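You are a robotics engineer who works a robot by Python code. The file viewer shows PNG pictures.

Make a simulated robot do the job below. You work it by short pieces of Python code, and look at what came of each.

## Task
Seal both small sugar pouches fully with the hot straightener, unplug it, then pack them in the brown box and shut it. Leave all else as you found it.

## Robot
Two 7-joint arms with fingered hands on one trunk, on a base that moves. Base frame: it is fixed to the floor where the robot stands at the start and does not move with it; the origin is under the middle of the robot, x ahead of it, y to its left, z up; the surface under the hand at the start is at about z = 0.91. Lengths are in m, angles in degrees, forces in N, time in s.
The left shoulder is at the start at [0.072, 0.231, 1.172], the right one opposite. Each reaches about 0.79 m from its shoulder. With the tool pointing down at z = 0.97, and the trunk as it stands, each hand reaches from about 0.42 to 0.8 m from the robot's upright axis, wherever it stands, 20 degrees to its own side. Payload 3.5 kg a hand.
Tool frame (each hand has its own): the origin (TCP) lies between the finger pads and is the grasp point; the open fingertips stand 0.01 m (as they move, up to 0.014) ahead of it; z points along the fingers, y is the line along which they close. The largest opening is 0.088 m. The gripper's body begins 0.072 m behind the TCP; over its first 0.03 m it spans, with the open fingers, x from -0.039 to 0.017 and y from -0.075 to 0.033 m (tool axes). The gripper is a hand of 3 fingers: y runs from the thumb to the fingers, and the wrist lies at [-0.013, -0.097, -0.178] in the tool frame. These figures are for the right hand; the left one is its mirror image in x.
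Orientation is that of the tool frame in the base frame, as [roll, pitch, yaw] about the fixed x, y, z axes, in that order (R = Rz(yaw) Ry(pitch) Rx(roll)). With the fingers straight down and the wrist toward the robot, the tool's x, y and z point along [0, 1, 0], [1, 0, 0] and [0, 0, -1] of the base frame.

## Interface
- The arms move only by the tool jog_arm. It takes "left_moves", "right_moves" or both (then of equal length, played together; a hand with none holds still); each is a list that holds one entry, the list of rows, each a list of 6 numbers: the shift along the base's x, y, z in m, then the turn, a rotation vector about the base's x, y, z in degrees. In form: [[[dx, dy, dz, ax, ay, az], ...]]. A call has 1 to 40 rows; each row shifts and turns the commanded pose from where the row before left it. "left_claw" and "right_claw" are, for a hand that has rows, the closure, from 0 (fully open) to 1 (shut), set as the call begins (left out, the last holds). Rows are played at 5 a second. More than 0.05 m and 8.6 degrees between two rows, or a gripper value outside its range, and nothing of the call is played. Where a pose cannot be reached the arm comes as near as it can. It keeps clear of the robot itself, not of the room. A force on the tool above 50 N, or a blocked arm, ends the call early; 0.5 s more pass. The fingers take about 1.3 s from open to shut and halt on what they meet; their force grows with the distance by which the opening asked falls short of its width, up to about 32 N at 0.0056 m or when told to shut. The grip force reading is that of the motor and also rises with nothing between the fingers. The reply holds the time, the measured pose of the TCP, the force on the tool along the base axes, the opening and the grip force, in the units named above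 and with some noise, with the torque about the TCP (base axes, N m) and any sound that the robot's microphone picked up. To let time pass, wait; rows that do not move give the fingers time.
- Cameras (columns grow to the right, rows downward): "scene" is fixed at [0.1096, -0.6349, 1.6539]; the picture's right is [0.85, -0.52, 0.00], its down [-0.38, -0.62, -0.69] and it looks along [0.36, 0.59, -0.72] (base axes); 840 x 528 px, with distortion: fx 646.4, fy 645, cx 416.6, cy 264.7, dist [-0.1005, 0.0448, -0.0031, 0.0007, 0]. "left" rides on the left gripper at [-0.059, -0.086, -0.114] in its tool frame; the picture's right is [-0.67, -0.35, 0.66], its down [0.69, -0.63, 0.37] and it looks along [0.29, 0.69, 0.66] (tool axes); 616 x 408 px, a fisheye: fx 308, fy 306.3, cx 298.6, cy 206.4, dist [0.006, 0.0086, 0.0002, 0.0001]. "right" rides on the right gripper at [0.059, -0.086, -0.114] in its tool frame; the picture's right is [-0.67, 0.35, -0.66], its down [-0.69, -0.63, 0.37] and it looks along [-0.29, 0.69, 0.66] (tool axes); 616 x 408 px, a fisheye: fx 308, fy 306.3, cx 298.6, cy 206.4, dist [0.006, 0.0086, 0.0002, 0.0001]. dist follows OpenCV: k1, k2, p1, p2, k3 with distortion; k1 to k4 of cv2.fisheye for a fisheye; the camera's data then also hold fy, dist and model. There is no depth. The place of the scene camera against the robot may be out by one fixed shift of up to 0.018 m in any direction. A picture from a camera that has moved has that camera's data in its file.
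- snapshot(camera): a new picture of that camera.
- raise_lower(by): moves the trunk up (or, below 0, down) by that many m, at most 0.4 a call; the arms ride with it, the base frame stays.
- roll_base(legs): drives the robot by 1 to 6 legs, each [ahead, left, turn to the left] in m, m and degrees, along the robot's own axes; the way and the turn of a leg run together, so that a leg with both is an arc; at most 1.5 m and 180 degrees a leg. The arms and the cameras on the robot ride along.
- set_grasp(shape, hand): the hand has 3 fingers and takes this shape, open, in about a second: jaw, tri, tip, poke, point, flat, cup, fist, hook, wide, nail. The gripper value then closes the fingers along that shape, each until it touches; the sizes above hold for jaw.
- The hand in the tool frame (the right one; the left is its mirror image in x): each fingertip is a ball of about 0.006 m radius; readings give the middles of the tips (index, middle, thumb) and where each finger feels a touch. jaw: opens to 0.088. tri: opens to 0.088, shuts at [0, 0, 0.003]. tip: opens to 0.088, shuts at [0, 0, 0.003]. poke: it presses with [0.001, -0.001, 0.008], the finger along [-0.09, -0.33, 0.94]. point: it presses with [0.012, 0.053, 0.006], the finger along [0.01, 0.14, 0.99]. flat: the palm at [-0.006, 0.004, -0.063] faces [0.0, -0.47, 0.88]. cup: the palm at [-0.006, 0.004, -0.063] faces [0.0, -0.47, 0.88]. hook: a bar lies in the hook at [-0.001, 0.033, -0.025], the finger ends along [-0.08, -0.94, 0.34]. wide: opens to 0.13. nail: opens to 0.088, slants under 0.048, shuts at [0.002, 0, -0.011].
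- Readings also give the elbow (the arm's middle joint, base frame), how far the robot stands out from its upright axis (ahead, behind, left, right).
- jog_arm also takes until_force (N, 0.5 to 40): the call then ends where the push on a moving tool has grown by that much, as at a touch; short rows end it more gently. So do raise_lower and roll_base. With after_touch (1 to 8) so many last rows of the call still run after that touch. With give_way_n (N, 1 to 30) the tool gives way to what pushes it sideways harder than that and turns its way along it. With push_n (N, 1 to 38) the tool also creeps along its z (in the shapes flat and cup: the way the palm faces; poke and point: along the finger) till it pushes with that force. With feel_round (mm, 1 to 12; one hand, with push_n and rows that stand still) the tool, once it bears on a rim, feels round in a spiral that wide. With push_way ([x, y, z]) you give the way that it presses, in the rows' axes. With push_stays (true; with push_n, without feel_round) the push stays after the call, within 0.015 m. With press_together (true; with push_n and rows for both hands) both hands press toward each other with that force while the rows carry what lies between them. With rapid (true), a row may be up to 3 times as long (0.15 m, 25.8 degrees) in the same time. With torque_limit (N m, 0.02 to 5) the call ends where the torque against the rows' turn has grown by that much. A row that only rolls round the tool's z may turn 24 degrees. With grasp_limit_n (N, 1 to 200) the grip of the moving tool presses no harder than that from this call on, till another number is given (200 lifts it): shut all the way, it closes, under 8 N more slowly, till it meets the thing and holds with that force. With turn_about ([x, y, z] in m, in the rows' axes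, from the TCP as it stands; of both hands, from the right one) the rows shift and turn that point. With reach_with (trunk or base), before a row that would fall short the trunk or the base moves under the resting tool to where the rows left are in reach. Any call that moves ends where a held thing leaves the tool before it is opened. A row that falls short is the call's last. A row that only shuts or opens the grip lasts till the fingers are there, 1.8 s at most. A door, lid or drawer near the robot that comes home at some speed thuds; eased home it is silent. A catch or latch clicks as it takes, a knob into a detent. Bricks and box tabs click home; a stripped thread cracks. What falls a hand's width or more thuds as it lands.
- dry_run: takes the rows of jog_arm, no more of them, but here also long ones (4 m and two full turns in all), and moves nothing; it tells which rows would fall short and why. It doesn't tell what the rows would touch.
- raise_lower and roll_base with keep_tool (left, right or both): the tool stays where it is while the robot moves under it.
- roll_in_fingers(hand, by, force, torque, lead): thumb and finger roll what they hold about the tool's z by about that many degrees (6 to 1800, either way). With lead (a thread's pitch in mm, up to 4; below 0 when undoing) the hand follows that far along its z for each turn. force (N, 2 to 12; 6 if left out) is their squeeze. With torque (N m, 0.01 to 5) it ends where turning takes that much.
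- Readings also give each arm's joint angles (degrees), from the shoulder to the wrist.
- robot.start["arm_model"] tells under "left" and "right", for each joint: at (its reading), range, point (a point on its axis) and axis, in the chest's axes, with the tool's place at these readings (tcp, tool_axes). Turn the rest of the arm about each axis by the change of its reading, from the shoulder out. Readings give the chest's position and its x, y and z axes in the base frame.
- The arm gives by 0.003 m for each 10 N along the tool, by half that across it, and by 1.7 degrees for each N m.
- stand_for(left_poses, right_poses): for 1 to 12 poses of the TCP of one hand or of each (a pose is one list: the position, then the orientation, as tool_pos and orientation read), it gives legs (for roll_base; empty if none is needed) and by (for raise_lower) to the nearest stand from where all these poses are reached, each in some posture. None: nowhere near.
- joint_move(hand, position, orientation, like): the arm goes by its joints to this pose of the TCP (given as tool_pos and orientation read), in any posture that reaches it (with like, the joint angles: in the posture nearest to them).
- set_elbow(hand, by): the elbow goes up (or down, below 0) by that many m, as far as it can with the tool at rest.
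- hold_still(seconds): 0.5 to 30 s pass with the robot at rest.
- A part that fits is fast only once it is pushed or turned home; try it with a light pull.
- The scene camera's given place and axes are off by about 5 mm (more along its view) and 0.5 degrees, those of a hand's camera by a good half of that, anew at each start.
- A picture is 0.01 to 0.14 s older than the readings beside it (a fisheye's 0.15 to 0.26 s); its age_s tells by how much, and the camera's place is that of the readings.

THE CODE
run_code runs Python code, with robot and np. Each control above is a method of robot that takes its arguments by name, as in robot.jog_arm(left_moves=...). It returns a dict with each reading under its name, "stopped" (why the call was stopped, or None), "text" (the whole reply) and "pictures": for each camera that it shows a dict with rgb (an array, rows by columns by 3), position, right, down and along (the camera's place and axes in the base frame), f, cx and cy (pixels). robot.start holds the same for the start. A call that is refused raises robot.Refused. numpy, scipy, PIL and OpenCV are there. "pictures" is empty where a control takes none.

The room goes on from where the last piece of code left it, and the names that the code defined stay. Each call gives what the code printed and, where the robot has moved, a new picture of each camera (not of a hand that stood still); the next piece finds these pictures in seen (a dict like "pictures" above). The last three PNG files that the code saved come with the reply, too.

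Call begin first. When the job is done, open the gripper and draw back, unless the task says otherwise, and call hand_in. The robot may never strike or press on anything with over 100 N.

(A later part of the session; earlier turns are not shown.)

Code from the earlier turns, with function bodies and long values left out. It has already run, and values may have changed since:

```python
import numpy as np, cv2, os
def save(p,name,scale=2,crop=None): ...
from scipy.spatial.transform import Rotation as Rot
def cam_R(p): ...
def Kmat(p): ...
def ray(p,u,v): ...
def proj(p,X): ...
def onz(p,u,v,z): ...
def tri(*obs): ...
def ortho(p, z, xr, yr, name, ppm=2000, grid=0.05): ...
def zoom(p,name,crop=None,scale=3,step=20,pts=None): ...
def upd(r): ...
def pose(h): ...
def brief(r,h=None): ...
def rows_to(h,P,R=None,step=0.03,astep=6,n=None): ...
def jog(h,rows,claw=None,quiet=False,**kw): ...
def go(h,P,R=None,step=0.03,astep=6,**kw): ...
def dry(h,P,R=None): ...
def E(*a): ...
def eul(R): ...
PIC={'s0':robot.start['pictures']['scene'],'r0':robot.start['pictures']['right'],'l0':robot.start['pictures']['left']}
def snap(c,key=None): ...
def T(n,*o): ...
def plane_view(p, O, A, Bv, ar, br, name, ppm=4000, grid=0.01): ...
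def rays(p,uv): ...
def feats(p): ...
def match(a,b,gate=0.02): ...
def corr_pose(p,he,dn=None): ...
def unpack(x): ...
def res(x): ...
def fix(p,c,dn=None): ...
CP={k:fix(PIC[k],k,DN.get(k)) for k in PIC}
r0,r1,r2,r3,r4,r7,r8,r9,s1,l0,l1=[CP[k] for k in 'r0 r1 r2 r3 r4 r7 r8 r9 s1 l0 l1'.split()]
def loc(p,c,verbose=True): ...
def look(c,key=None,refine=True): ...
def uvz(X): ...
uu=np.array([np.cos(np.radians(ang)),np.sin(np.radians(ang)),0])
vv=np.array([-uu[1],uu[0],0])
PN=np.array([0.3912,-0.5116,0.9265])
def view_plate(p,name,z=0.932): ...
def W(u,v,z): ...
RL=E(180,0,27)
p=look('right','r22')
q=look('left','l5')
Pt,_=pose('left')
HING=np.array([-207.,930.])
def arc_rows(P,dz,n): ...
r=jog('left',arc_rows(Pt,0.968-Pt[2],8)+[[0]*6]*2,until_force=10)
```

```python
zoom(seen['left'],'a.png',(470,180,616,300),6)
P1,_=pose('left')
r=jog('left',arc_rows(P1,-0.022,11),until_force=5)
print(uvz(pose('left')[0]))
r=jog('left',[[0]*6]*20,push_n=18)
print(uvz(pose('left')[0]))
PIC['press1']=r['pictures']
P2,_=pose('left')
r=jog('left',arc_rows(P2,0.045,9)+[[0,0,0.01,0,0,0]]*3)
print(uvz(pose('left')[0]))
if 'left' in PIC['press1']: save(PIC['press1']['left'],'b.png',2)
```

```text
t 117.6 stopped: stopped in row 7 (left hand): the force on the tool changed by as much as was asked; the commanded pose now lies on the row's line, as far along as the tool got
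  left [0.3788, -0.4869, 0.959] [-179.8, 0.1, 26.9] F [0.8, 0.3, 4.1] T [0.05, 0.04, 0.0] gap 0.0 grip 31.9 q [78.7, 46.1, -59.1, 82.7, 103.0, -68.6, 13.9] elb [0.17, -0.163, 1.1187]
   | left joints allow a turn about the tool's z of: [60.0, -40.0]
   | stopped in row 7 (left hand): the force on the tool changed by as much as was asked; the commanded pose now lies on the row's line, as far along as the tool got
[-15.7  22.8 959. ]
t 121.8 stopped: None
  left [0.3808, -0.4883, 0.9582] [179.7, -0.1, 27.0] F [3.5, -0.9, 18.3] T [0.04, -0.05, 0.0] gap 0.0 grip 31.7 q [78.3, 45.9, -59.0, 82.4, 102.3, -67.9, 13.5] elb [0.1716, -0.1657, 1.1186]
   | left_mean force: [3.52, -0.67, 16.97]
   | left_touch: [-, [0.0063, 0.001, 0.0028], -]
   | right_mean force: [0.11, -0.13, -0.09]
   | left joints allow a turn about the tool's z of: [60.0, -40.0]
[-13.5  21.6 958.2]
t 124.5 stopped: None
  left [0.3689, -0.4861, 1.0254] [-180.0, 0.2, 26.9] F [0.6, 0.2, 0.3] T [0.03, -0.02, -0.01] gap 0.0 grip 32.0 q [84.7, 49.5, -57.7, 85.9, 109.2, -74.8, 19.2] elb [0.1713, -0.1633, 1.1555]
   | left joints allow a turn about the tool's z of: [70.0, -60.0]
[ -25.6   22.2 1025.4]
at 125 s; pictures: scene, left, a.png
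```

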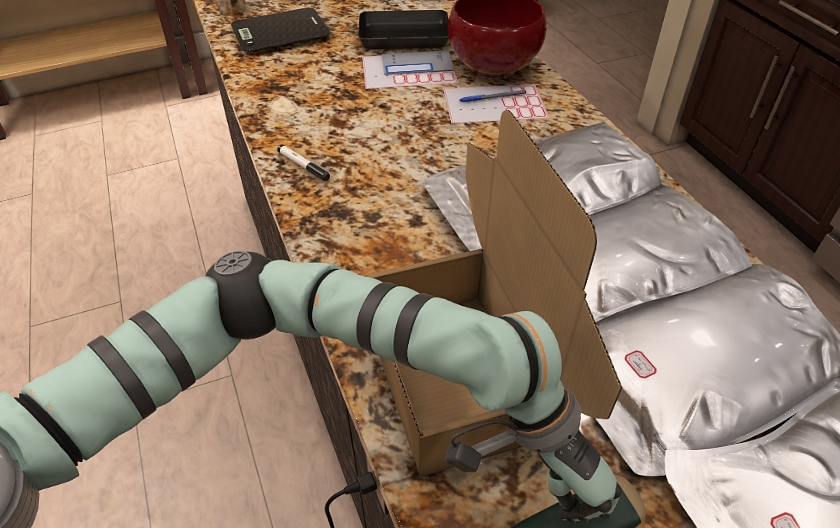

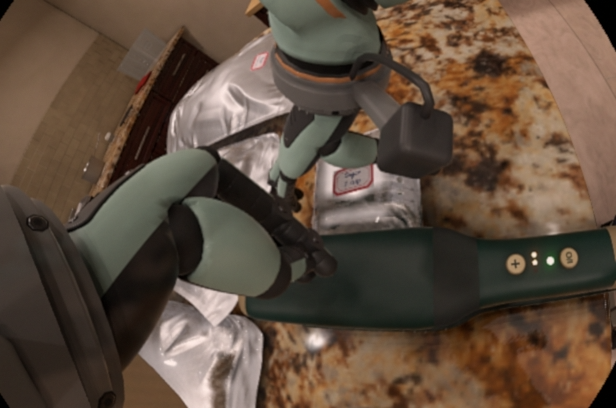

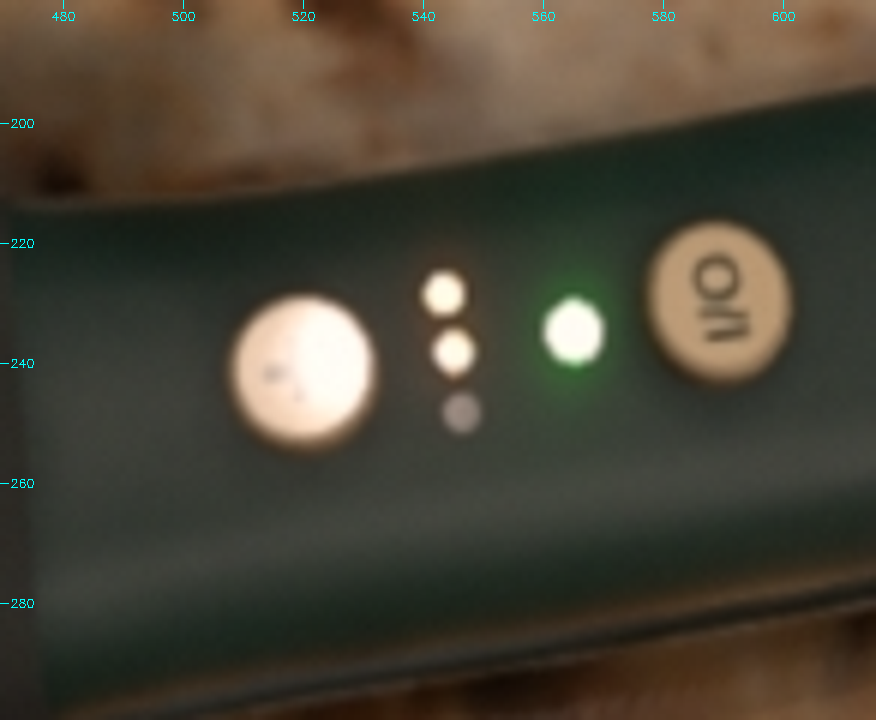

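```python
p=look('right','r23');view_plate(p,'a.png')
r=jog('right',[[0,0,-0.0007,0,0,0]]+[[0]*6]*4,claw=0.35,grasp_limit_n=6)
r=jog('right',[np.r_[-vv*0.004,0,0,0]]*14,until_force=5)
p=look('right','r24');view_plate(p,'b.png')
```

```text
loc 467 [ 0.5  1.3 -0.1] [-0.    0.01 -0.06]
t 126.3 stopped: None
  right [0.3855, -0.5762, 0.9253] [180.0, -0.3, 81.5] F [-1.4, 0.0, 1.5] T [0.02, 0.03, -0.04] gap 0.1015 grip 6.3 q [74.0, 22.0, -50.2, 78.2, 63.4, -101.4, 91.1] elb [0.0943, -0.7868, 1.0522]
   | left_mean force: [0.03, 0.04, 0.11]
   | right_mean force: [-0.94, -0.13, 1.31]
   | right_touch: [[0.006, 0.052, -0.005], [-0.0089, 0.0524, -0.0039], [0.0006, -0.0533, -0.0054]]
   | right joints allow a turn about the tool's z of: [30.0, -100.0]
t 129.6 stopped: None
  right [0.3792, -0.6317, 0.927] [-179.9, -0.2, 81.4] F [-0.3, 1.8, 2.0] T [0.02, 0.04, -0.03] gap 0.1006 grip 6.1 q [69.8, 29.9, -47.5, 84.8, 65.4, -100.9, 87.9] elb [0.0765, -0.8281, 1.0487]
   | right_touch: [[0.0064, 0.0505, -0.0049], [-0.0086, 0.0513, -0.0049], [0.0001, -0.0548, -0.0047]]
   | right joints allow a turn about the tool's z of: [50.0, -100.0]
loc 835 [ 1.8  1.1 -1.7] [0.02 0.04 0.02]
at 130 s; pictures: scene, right, a.png, b.png
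```

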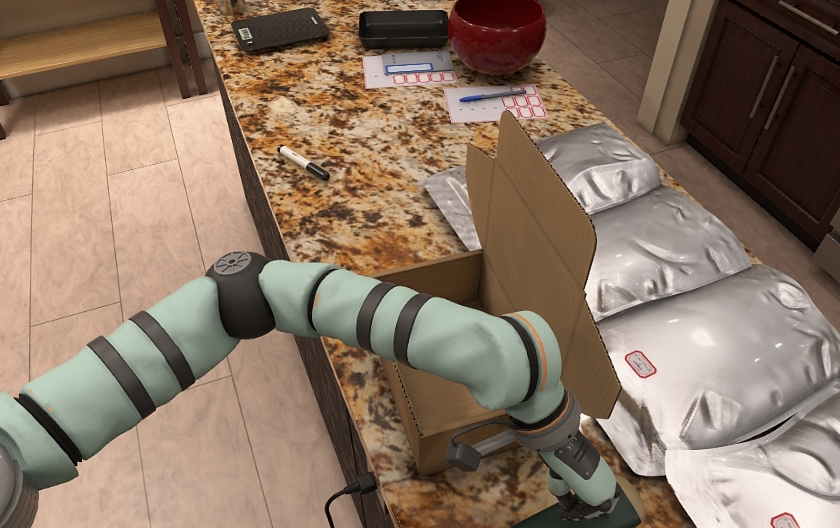

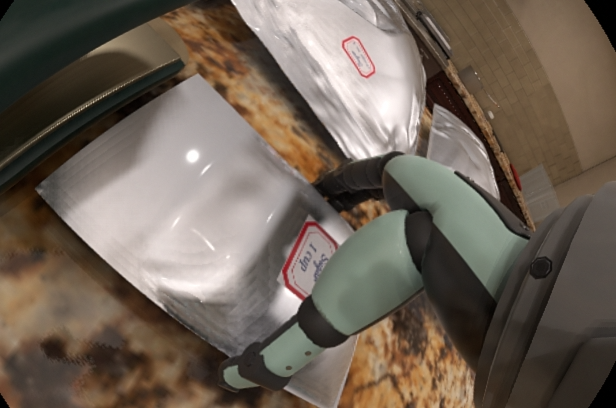

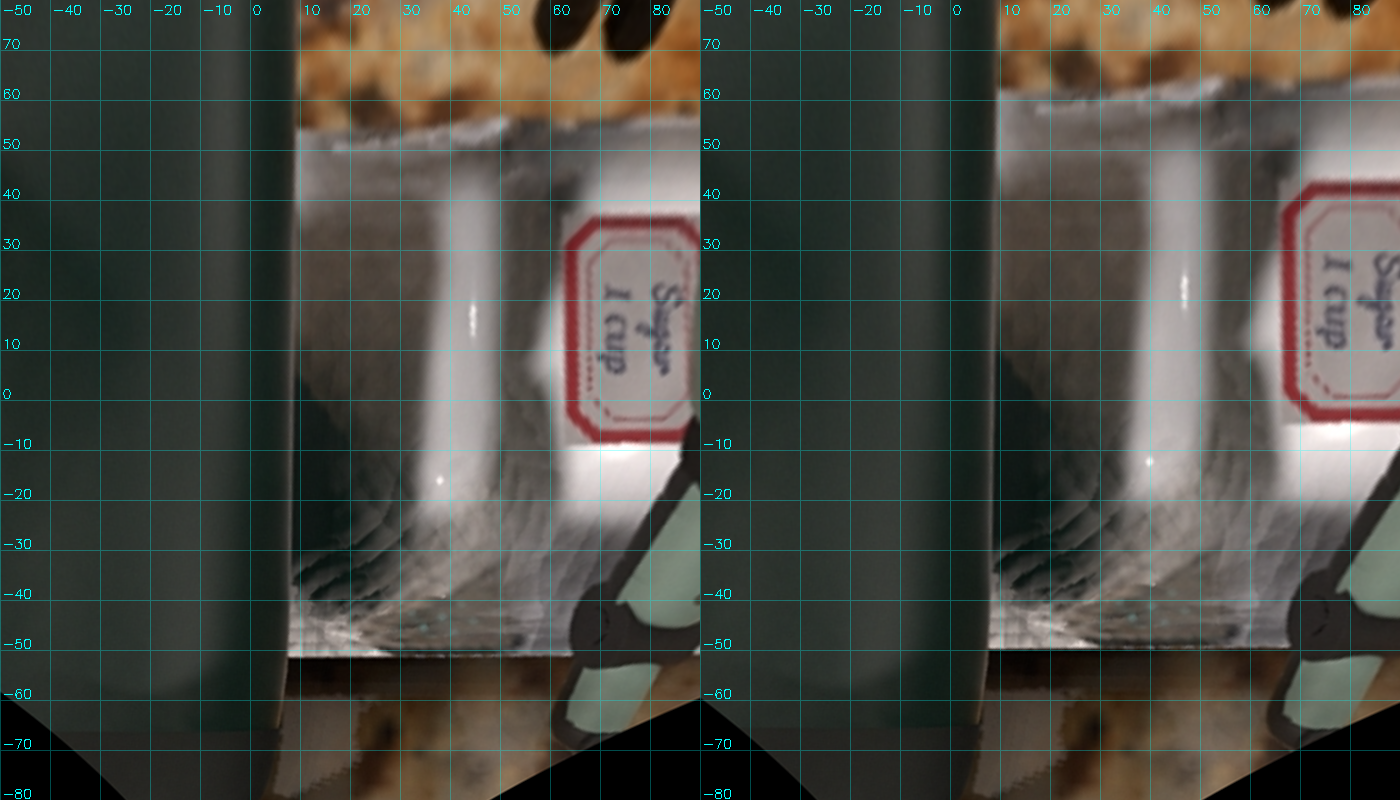

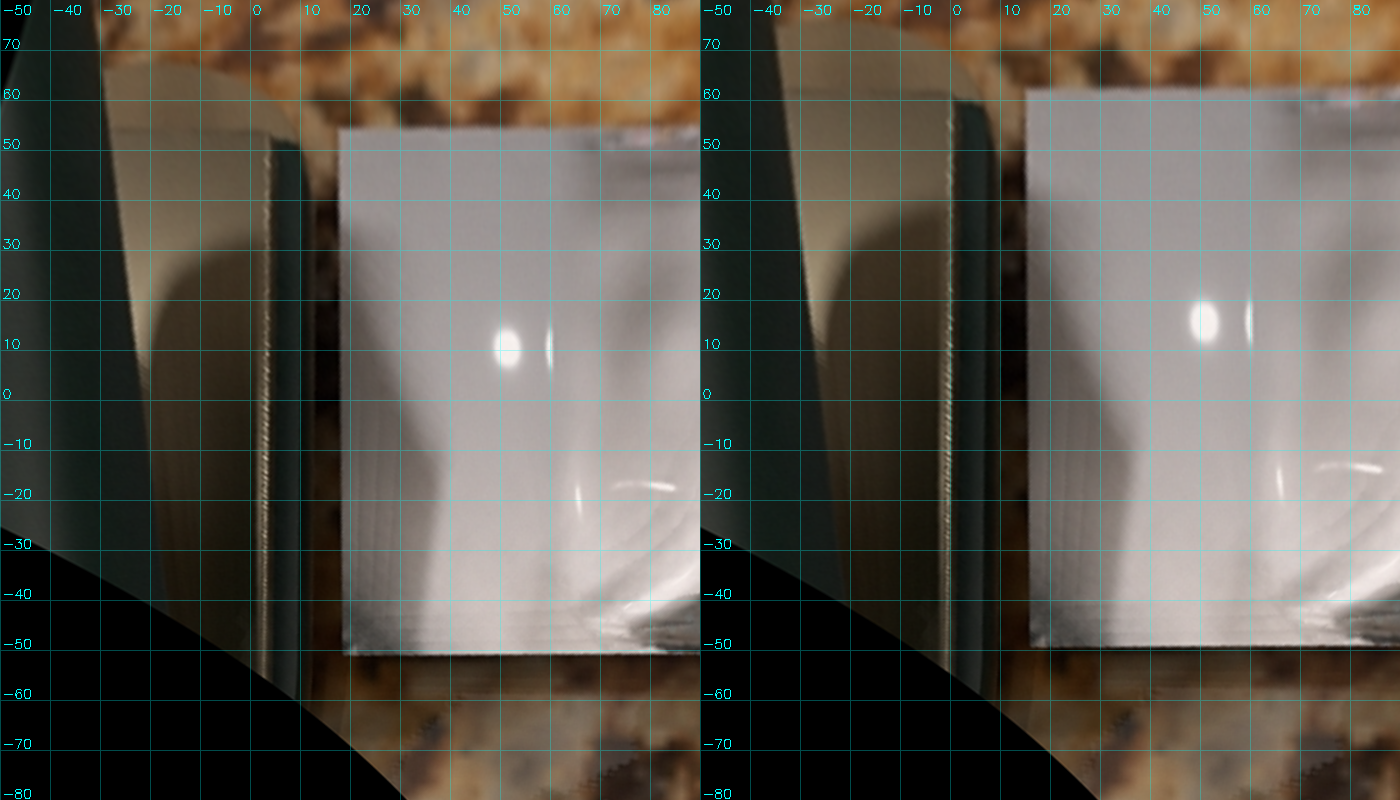

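```python
def press(hold_rows=20,F=18,pic=False):
    r=go('left',W(-23,24,1.003),RL,step=0.008,quiet=True)
    P=W(-23,24,0.9965)
    r=jog('left',[[0,0,-0.0065,0,0,0]]+arc_rows(P,0.968-P[2],6),quiet=True)
    P1,_=pose('left')
    r=jog('left',arc_rows(P1,-0.024,12),until_force=5)
    print('touch',uvz(pose('left')[0]))
    r=jog('left',[[0]*6]*hold_rows,push_n=F)
    print('pressed',uvz(pose('left')[0]))
    out=None
    if pic: out=(look('right'),look('left'))
    P2,_=pose('left')
    r=jog('left',arc_rows(P2,0.045,9)+[[0,0,0.01,0,0,0]]*2,quiet=True)
    return out
o=press(8,18,True)
save(o[0],'a.png',2)
```

```text
t 134.6 stopped: stopped in row 9 (left hand): the force on the tool changed by as much as was asked; the commanded pose now lies on the row's line, as far along as the tool got
  left [0.3802, -0.4858, 0.957] [-180.0, 0.1, 26.9] F [0.6, -0.4, 4.0] T [0.01, -0.02, 0.01] gap 0.0 grip 32.1 q [78.0, 46.0, -58.4, 82.5, 102.5, -68.6, 13.4] elb [0.17, -0.1664, 1.1164]
   | right_touch: [[0.006, 0.0501, -0.0039], [-0.0087, 0.0501, -0.003], [-0.0001, -0.0546, -0.0045]]
   | left joints allow a turn about the tool's z of: [60.0, -110.0]
   | stopped in row 9 (left hand): the force on the tool changed by as much as was asked; the commanded pose now lies on the row's line, as far along as the tool got
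touch [-14.4  24.  957. ]
t 136.4 stopped: None
  left [0.3809, -0.4851, 0.9568] [179.8, -0.1, 27.1] F [0.5, 1.1, 17.9] T [0.03, 0.04, -0.02] gap 0.0 grip 31.8 q [77.8, 45.7, -58.4, 82.0, 102.3, -68.3, 13.0] elb [0.1691, -0.1653, 1.1146]
   | left_mean force: [1.15, 0.52, 15.91]
   | left_touch: [-, [0.005, 0.0009, 0.0032], -]
   | right_mean force: [0.96, 0.06, 1.45]
   | right_touch: [[0.0062, 0.0504, -0.0041], [-0.0091, 0.0503, -0.0034], [0.0, -0.0554, -0.004]]
   | left joints allow a turn about the tool's z of: [60.0, -110.0]
pressed [-13.8  24.8 956.8]
loc 771 [ 1.   1.  -0.3] [-0.08 -0.12 -0.08]
loc 516 [-1.4  0.2 -1.1] [ 0.02  0.01 -0.03]
at 139 s; pictures: scene, left, a.png
```

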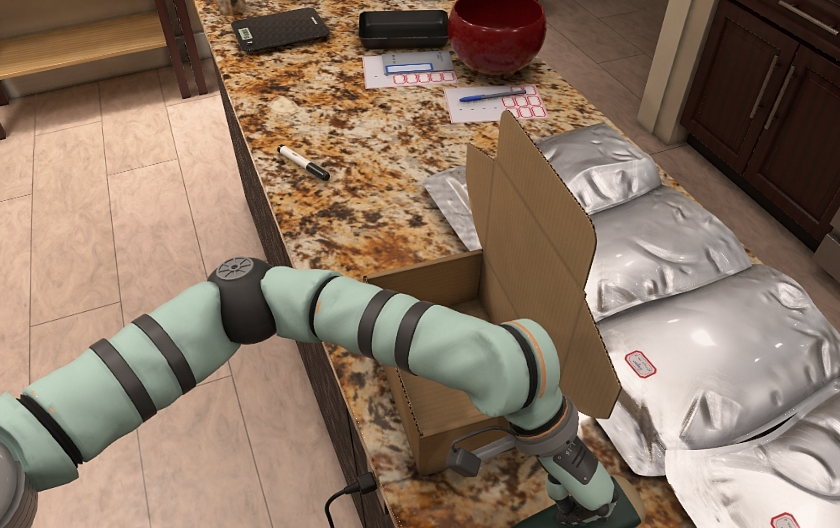

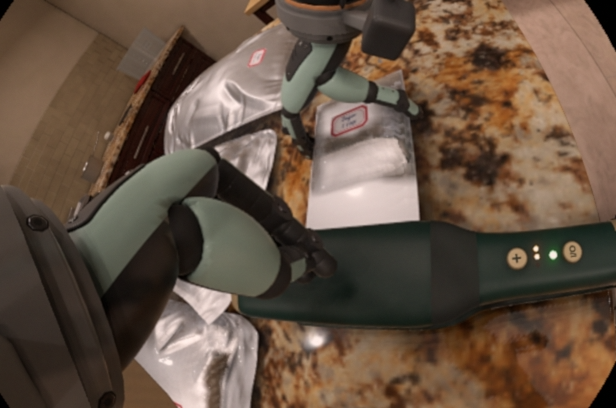

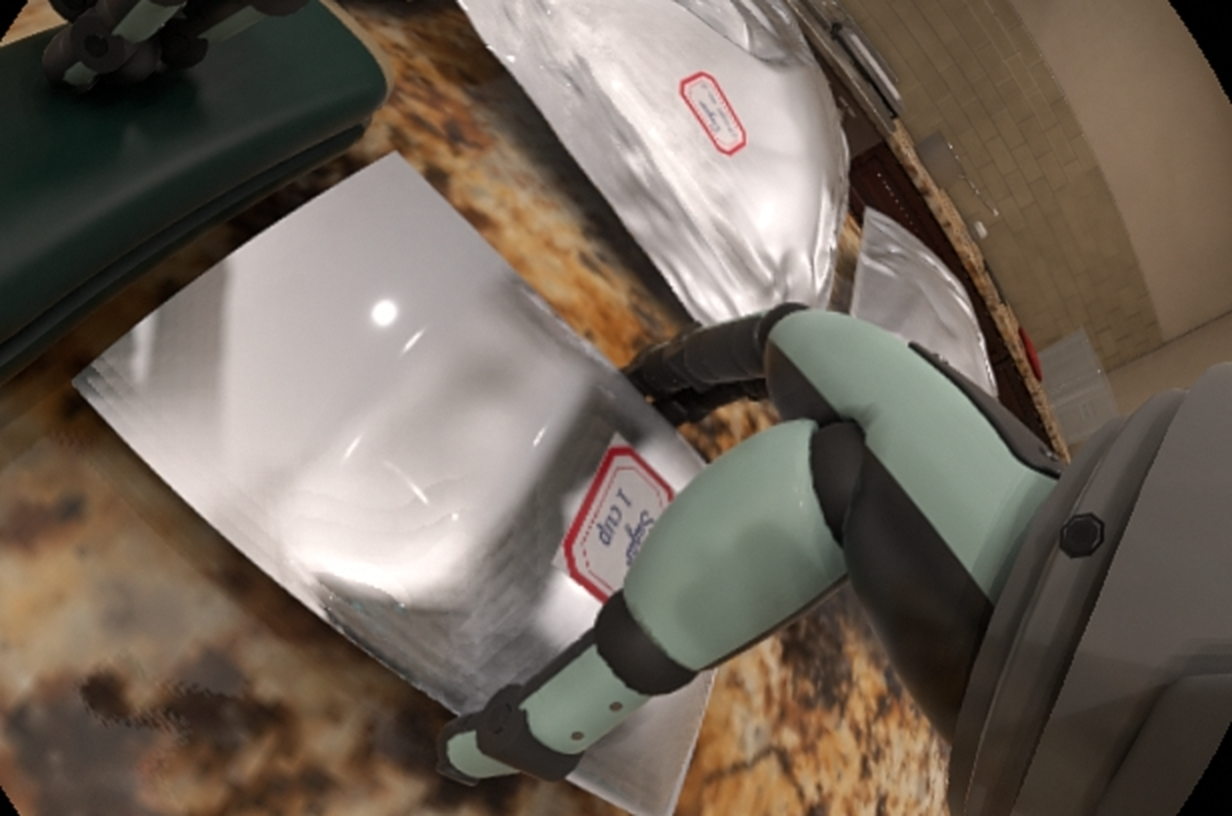

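```python
r=jog('right',[np.r_[-vv*0.006,0,0,0]]*14,until_force=5)
r=jog('right',[[0]*6]*3,claw=0.0,quiet=True)
p=look('right','r25')
r=jog('right',[[0,0,0.015,0,0,0]]*4,quiet=True)
r=go('right',[0.30,-0.86,1.06],E(180,0,82),quiet=True)
r=go('left',W(-10,-30,1.04),RL,claw=0,quiet=True)
r=go('left',W(-20,-120,0.99),Rot.from_rotvec([-15,0,0],degrees=True)*E(180,0,15),step=0.015)
q=look('left','l6');save(q,'a.png',2.5)
```

```text
t 142.8 stopped: None
  right [0.367, -0.7146, 0.927] [180.0, -0.3, 81.4] F [-0.6, 1.0, 2.1] T [0.03, 0.03, -0.06] gap 0.1013 grip 6.3 q [64.0, 40.9, -43.0, 90.8, 68.0, -96.8, 80.3] elb [0.0437, -0.8868, 1.0458]
   | right_touch: [[0.0068, 0.0497, -0.0037], [-0.0095, 0.05, -0.0027], [0.0007, -0.0552, -0.0035]]
   | right joints allow a turn about the tool's z of: [70.0, -110.0]
loc 1167 [-0.2 -0.3 -0.5] [-0.02  0.04 -0.03]
t 151.7 stopped: None
  left [0.3565, -0.6268, 0.988] [165.5, 4.0, 14.4] F [-0.5, -0.1, 1.1] T [-0.01, 0.02, 0.0] gap 0.0869 grip 0.1 q [79.4, 28.7, -52.0, 71.7, 104.2, -60.6, -0.4] elb [0.1792, -0.2508, 1.0905]
   | left joints allow a turn about the tool's z of: [40.0, -140.0]
loc 1612 [ 0.7 -0.2  1. ] [ 0.31 -0.09  0.16]
at 152 s; pictures: scene, right, left, a.png
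```

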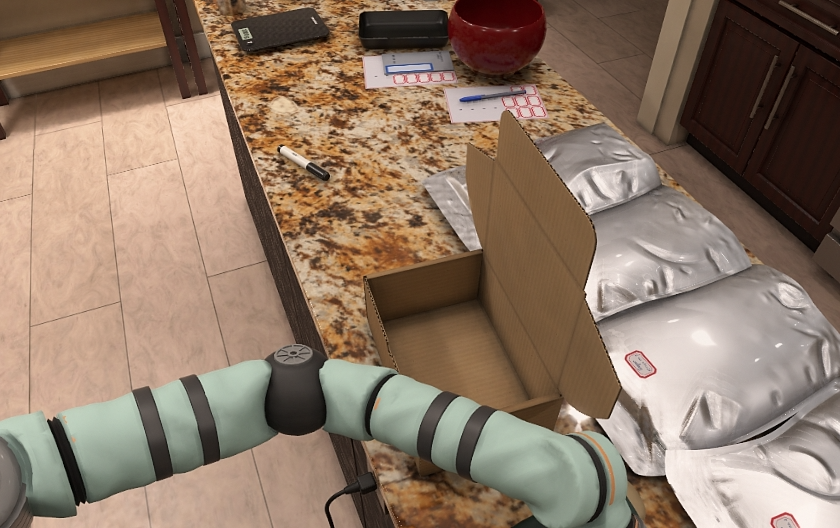

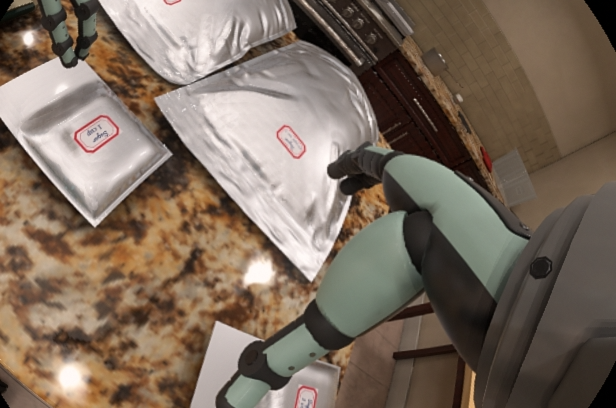

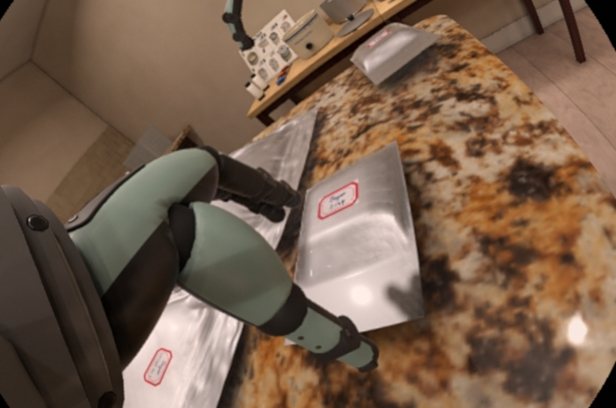

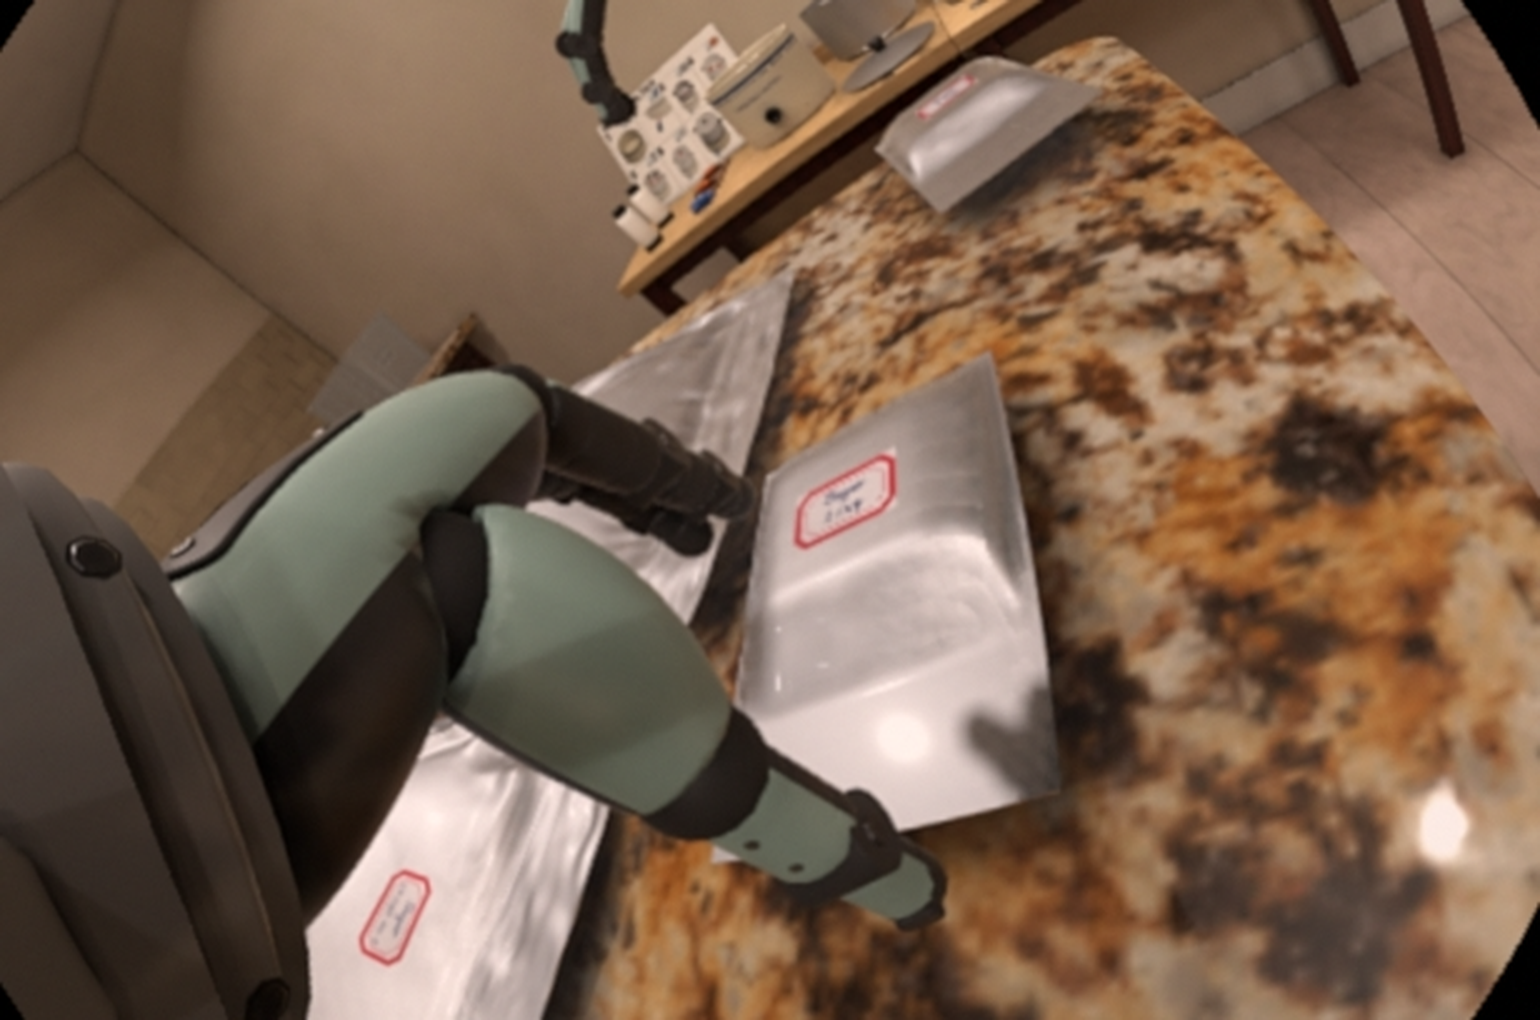

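```python
p=CP['r25']
m1=onz(p,41,180,0.932)
plane_view(p,[PN[0],PN[1],0.932],-vv,uu,(0.08,0.28),(-0.08,0.08),'c.png',ppm=4000)
r=go('left',W(0,-112,1.0),RL,claw=1,step=0.01,quiet=True)
r=go('right',W(-75,-225,1.0),Rot.from_rotvec(-vv*30,degrees=True)*E(180,0,90),step=0.02)
r=go('left',W(0,-112,0.948),RL,step=0.01)
a=look('right','t0')
r=jog('left',[[0,0,-0.0015,0,0,0]]*10+[[0]*6]*3,until_force=4)
b=look('right','t1')
r=go('left',W(0,-112,0.96),RL,step=0.005,quiet=True)
zoom(a,'a.png',(0,40,380,408),3);zoom(b,'b.png',(0,40,380,408),3)
```

```text
t 155.1 stopped: None
  right [0.2865, -0.7246, 1.0025] [150.4, 3.9, 89.1] F [0.0, -0.4, -0.2] T [0.03, 0.02, 0.04] gap 0.13 grip 0.0 q [45.9, 53.4, -34.6, 129.5, 41.1, -91.7, 83.6] elb [-0.0384, -0.9511, 1.02]
   | right joints allow a turn about the tool's z of: [100.0, -300.0]
t 156.8 stopped: None
  left [0.3755, -0.6221, 0.9478] [179.8, 0.4, 26.7] F [-0.3, -0.1, -0.9] T [0.01, -0.01, 0.02] gap 0.009 grip 0.1 q [86.0, 24.0, -61.8, 63.1, 96.2, -66.6, 17.0] elb [0.185, -0.2862, 1.1147]
   | left joints allow a turn about the tool's z of: [30.0, -100.0]
loc 718 [ 1.  -0.5 -0.8] [-0.   -0.    0.09]
t 160.1 stopped: None
  left [0.3761, -0.6206, 0.933] [179.8, 0.4, 26.7] F [0.0, 0.7, 0.6] T [0.01, 0.0, -0.01] gap 0.0 grip 31.8 q [84.7, 23.3, -62.1, 62.5, 94.8, -65.1, 16.1] elb [0.1815, -0.2897, 1.1049]
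   | left_mean force: [0.15, 0.31, 0.97]
   | right_mean force: [-0.1, 0.13, 0.14]
   | left joints allow a turn about the tool's z of: [30.0, -100.0]
loc 697 [ 0.9 -0.4 -0.8] [ 0.   -0.01  0.09]
at 162 s; pictures: scene, right, left, c.png, a.png, b.png
```

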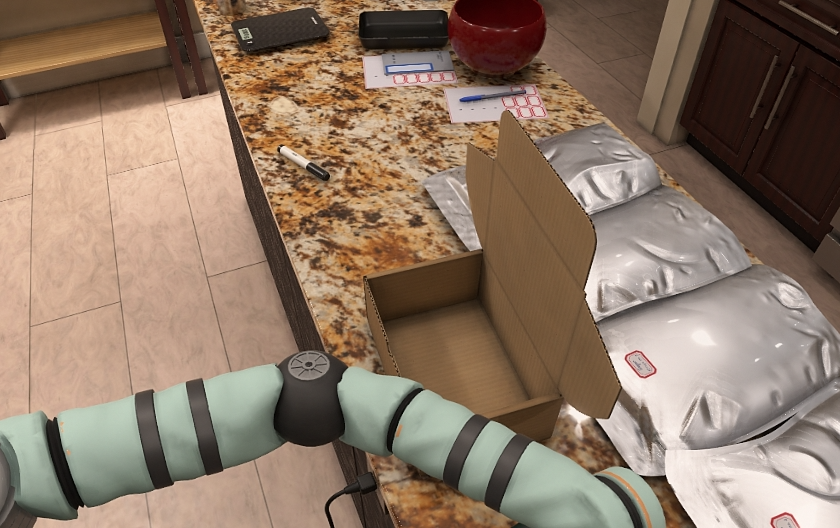

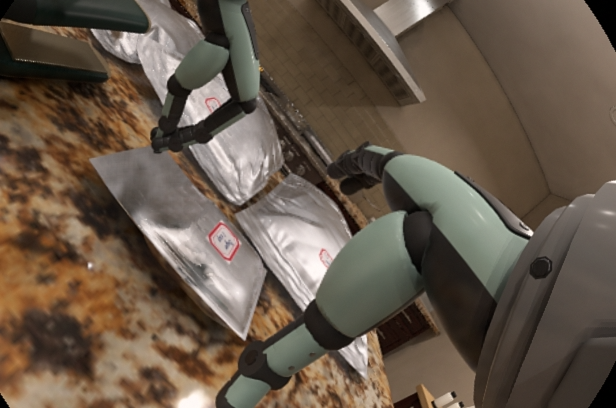

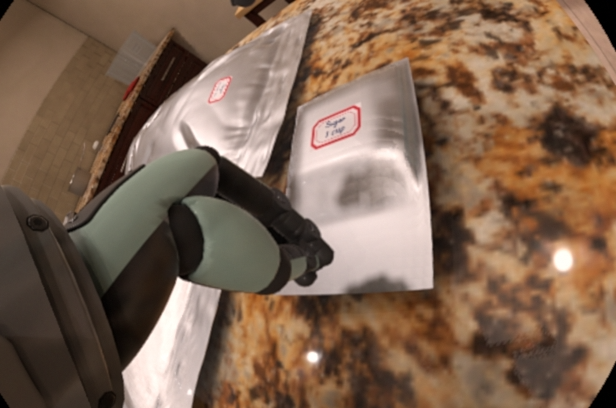

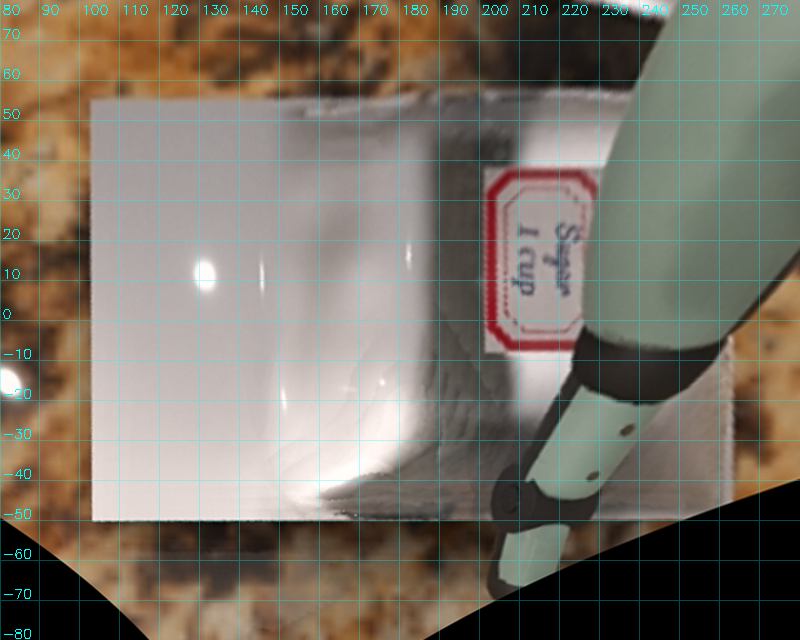

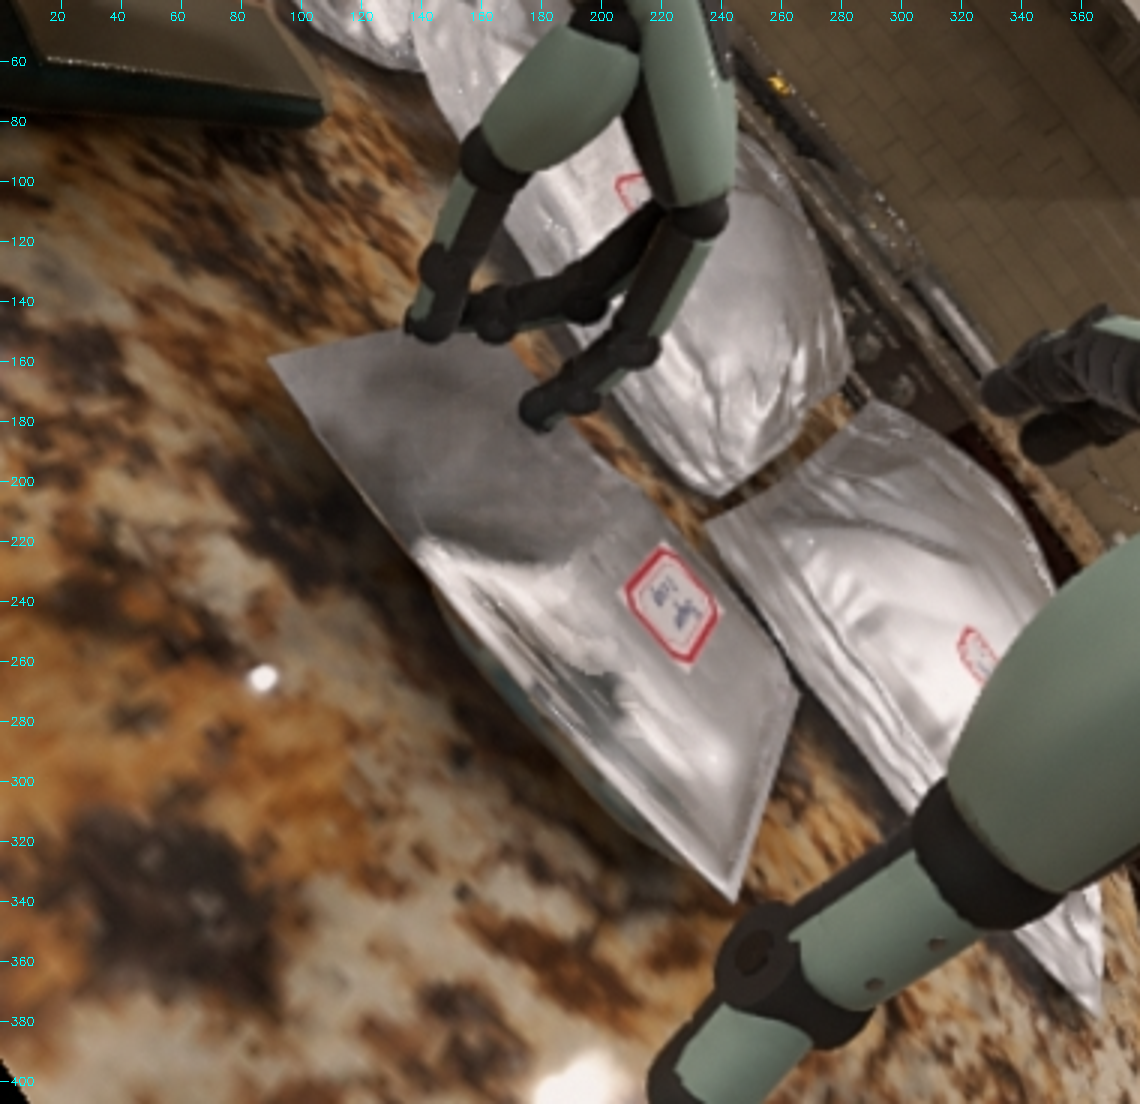

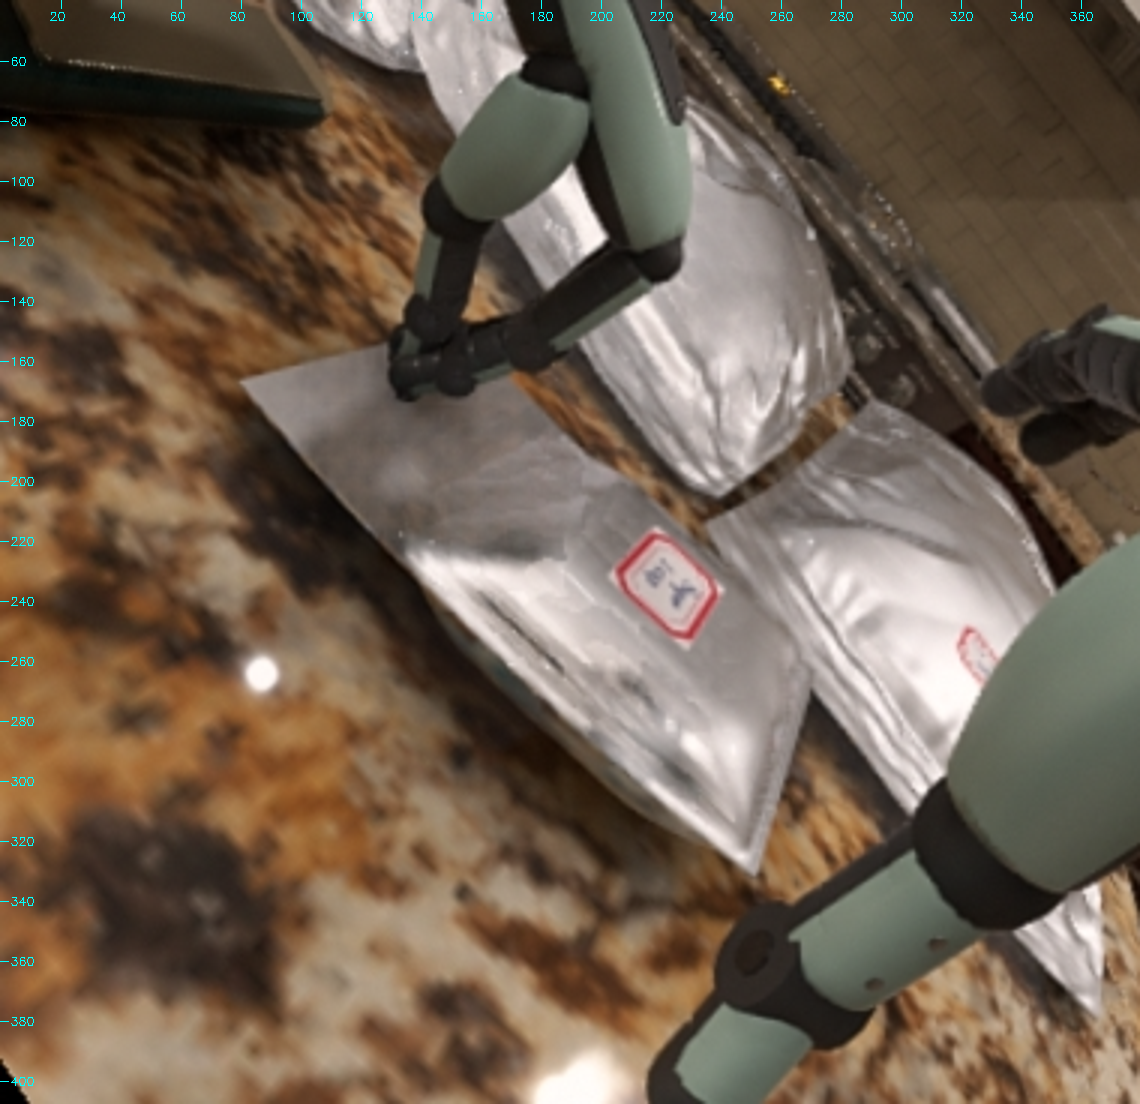

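```python
r=go('left',W(-10,-100,1.03),RL,step=0.015,quiet=True)
r=go('left',W(-23,24,1.03),RL,step=0.025,quiet=True)
r=go('right',W(3,-206,0.99),E(180,0,82.1),step=0.015,quiet=True)
r=go('right',W(3,-206,0.96),E(180,0,82.1),step=0.01,quiet=True)
p=look('right','r26')
plane_view(p,[PN[0],PN[1],0.932],-vv,uu,(0.08,0.28),(-0.08,0.08),'a.png',ppm=5000)
```

```text
loc 1204 [ 1.3  0.3 -0. ] [-0.    0.05 -0.13]
at 169 s; pictures: scene, right, left, a.png
```

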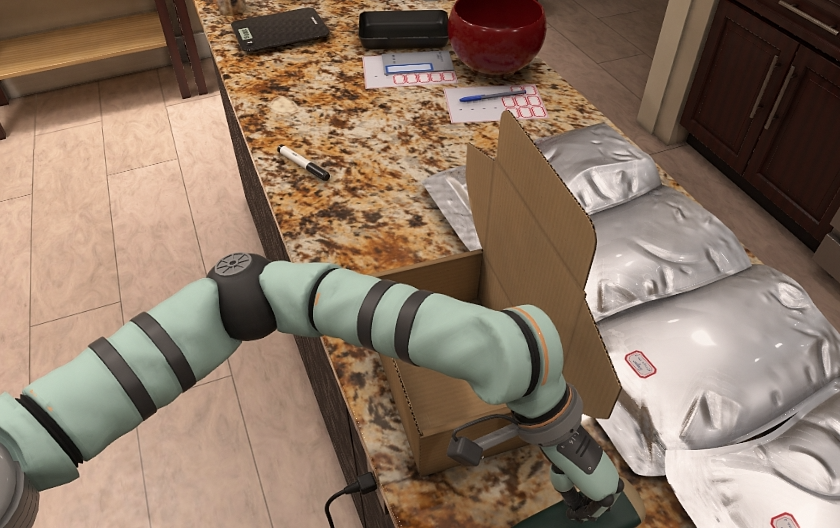

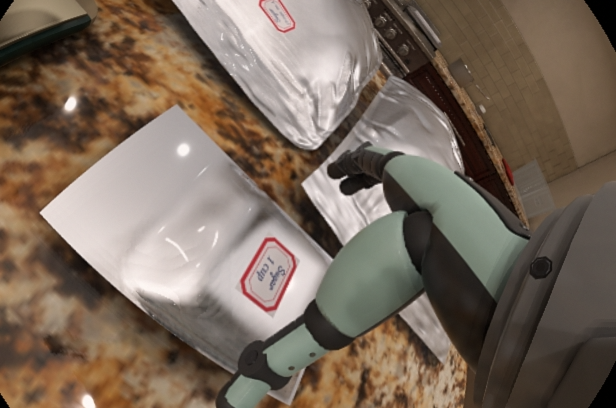

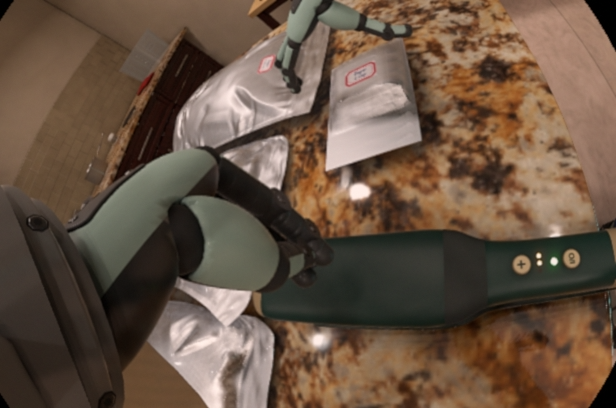

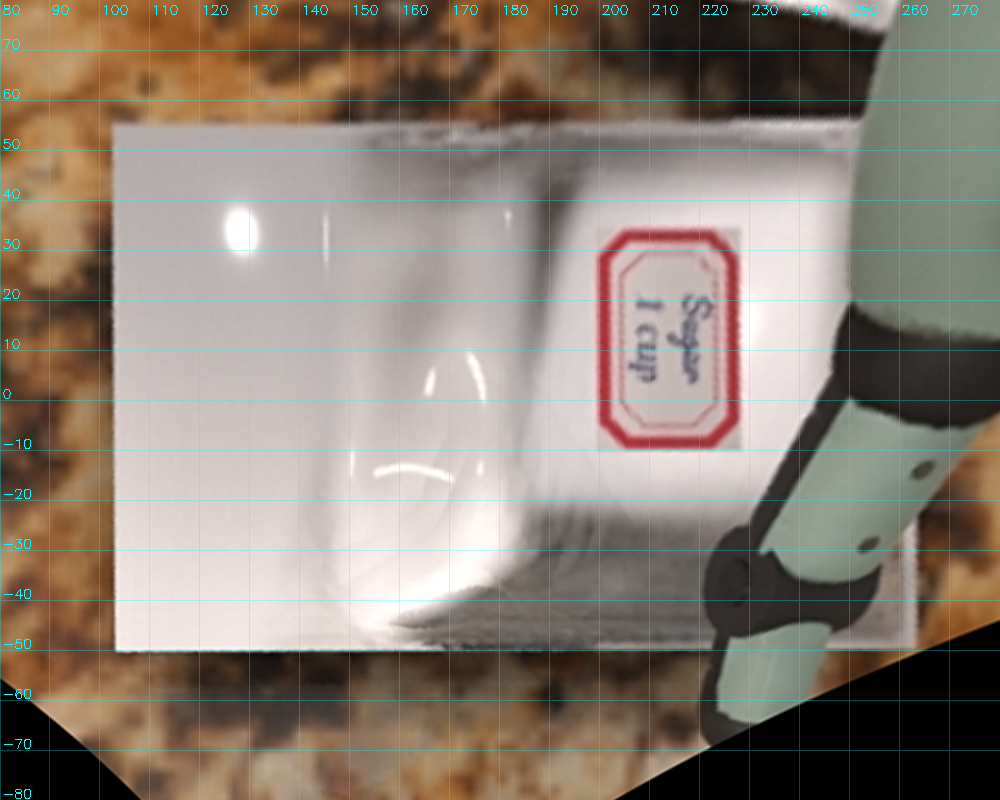

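```python
r=go('right',W(4.5,-207,0.9255),E(180,0,82.1),step=0.006,quiet=True)
r=jog('right',[[0]*6]*5,claw=0.35,grasp_limit_n=6)
r=jog('right',[np.r_[(vv*0.108-uu*0.0018)/20,0,0,0]]*20,until_force=5)
p=look('right','r27');view_plate(p,'a.png')
```

```text
t 174.2 stopped: None
  right [0.3668, -0.7166, 0.9265] [-179.8, -0.1, 81.8] F [-1.3, 0.6, 2.1] T [-0.02, 0.04, 0.03] gap 0.0994 grip 6.1 q [61.7, 38.7, -38.7, 90.4, 66.7, -99.4, 77.9] elb [0.0414, -0.8808, 1.0331]
   | left_mean force: [0.01, 0.08, 0.13]
   | right_mean force: [-0.65, 0.06, 1.23]
   | right_touch: [[0.0066, 0.0502, -0.0054], [-0.009, 0.0501, -0.0043], [0.0006, -0.0553, -0.0055]]
   | right joints allow a turn about the tool's z of: [70.0, -100.0]
t 179.2 stopped: None
  right [0.3805, -0.6094, 0.9271] [-179.8, 0.0, 81.8] F [-0.7, -0.8, 2.4] T [-0.01, 0.05, 0.02] gap 0.1022 grip 5.9 q [69.1, 24.2, -43.8, 82.2, 62.3, -104.2, 86.9] elb [0.0802, -0.804, 1.0351]
   | right_touch: [[0.0044, 0.0494, -0.0057], [-0.0082, 0.0486, -0.004], [0.0011, -0.0557, -0.0049]]
   | right joints allow a turn about the tool's z of: [50.0, -100.0]
loc 656 [-0.1  1.4 -2.4] [-0.05  0.01 -0.05]
at 179 s; pictures: scene, right, a.png
```

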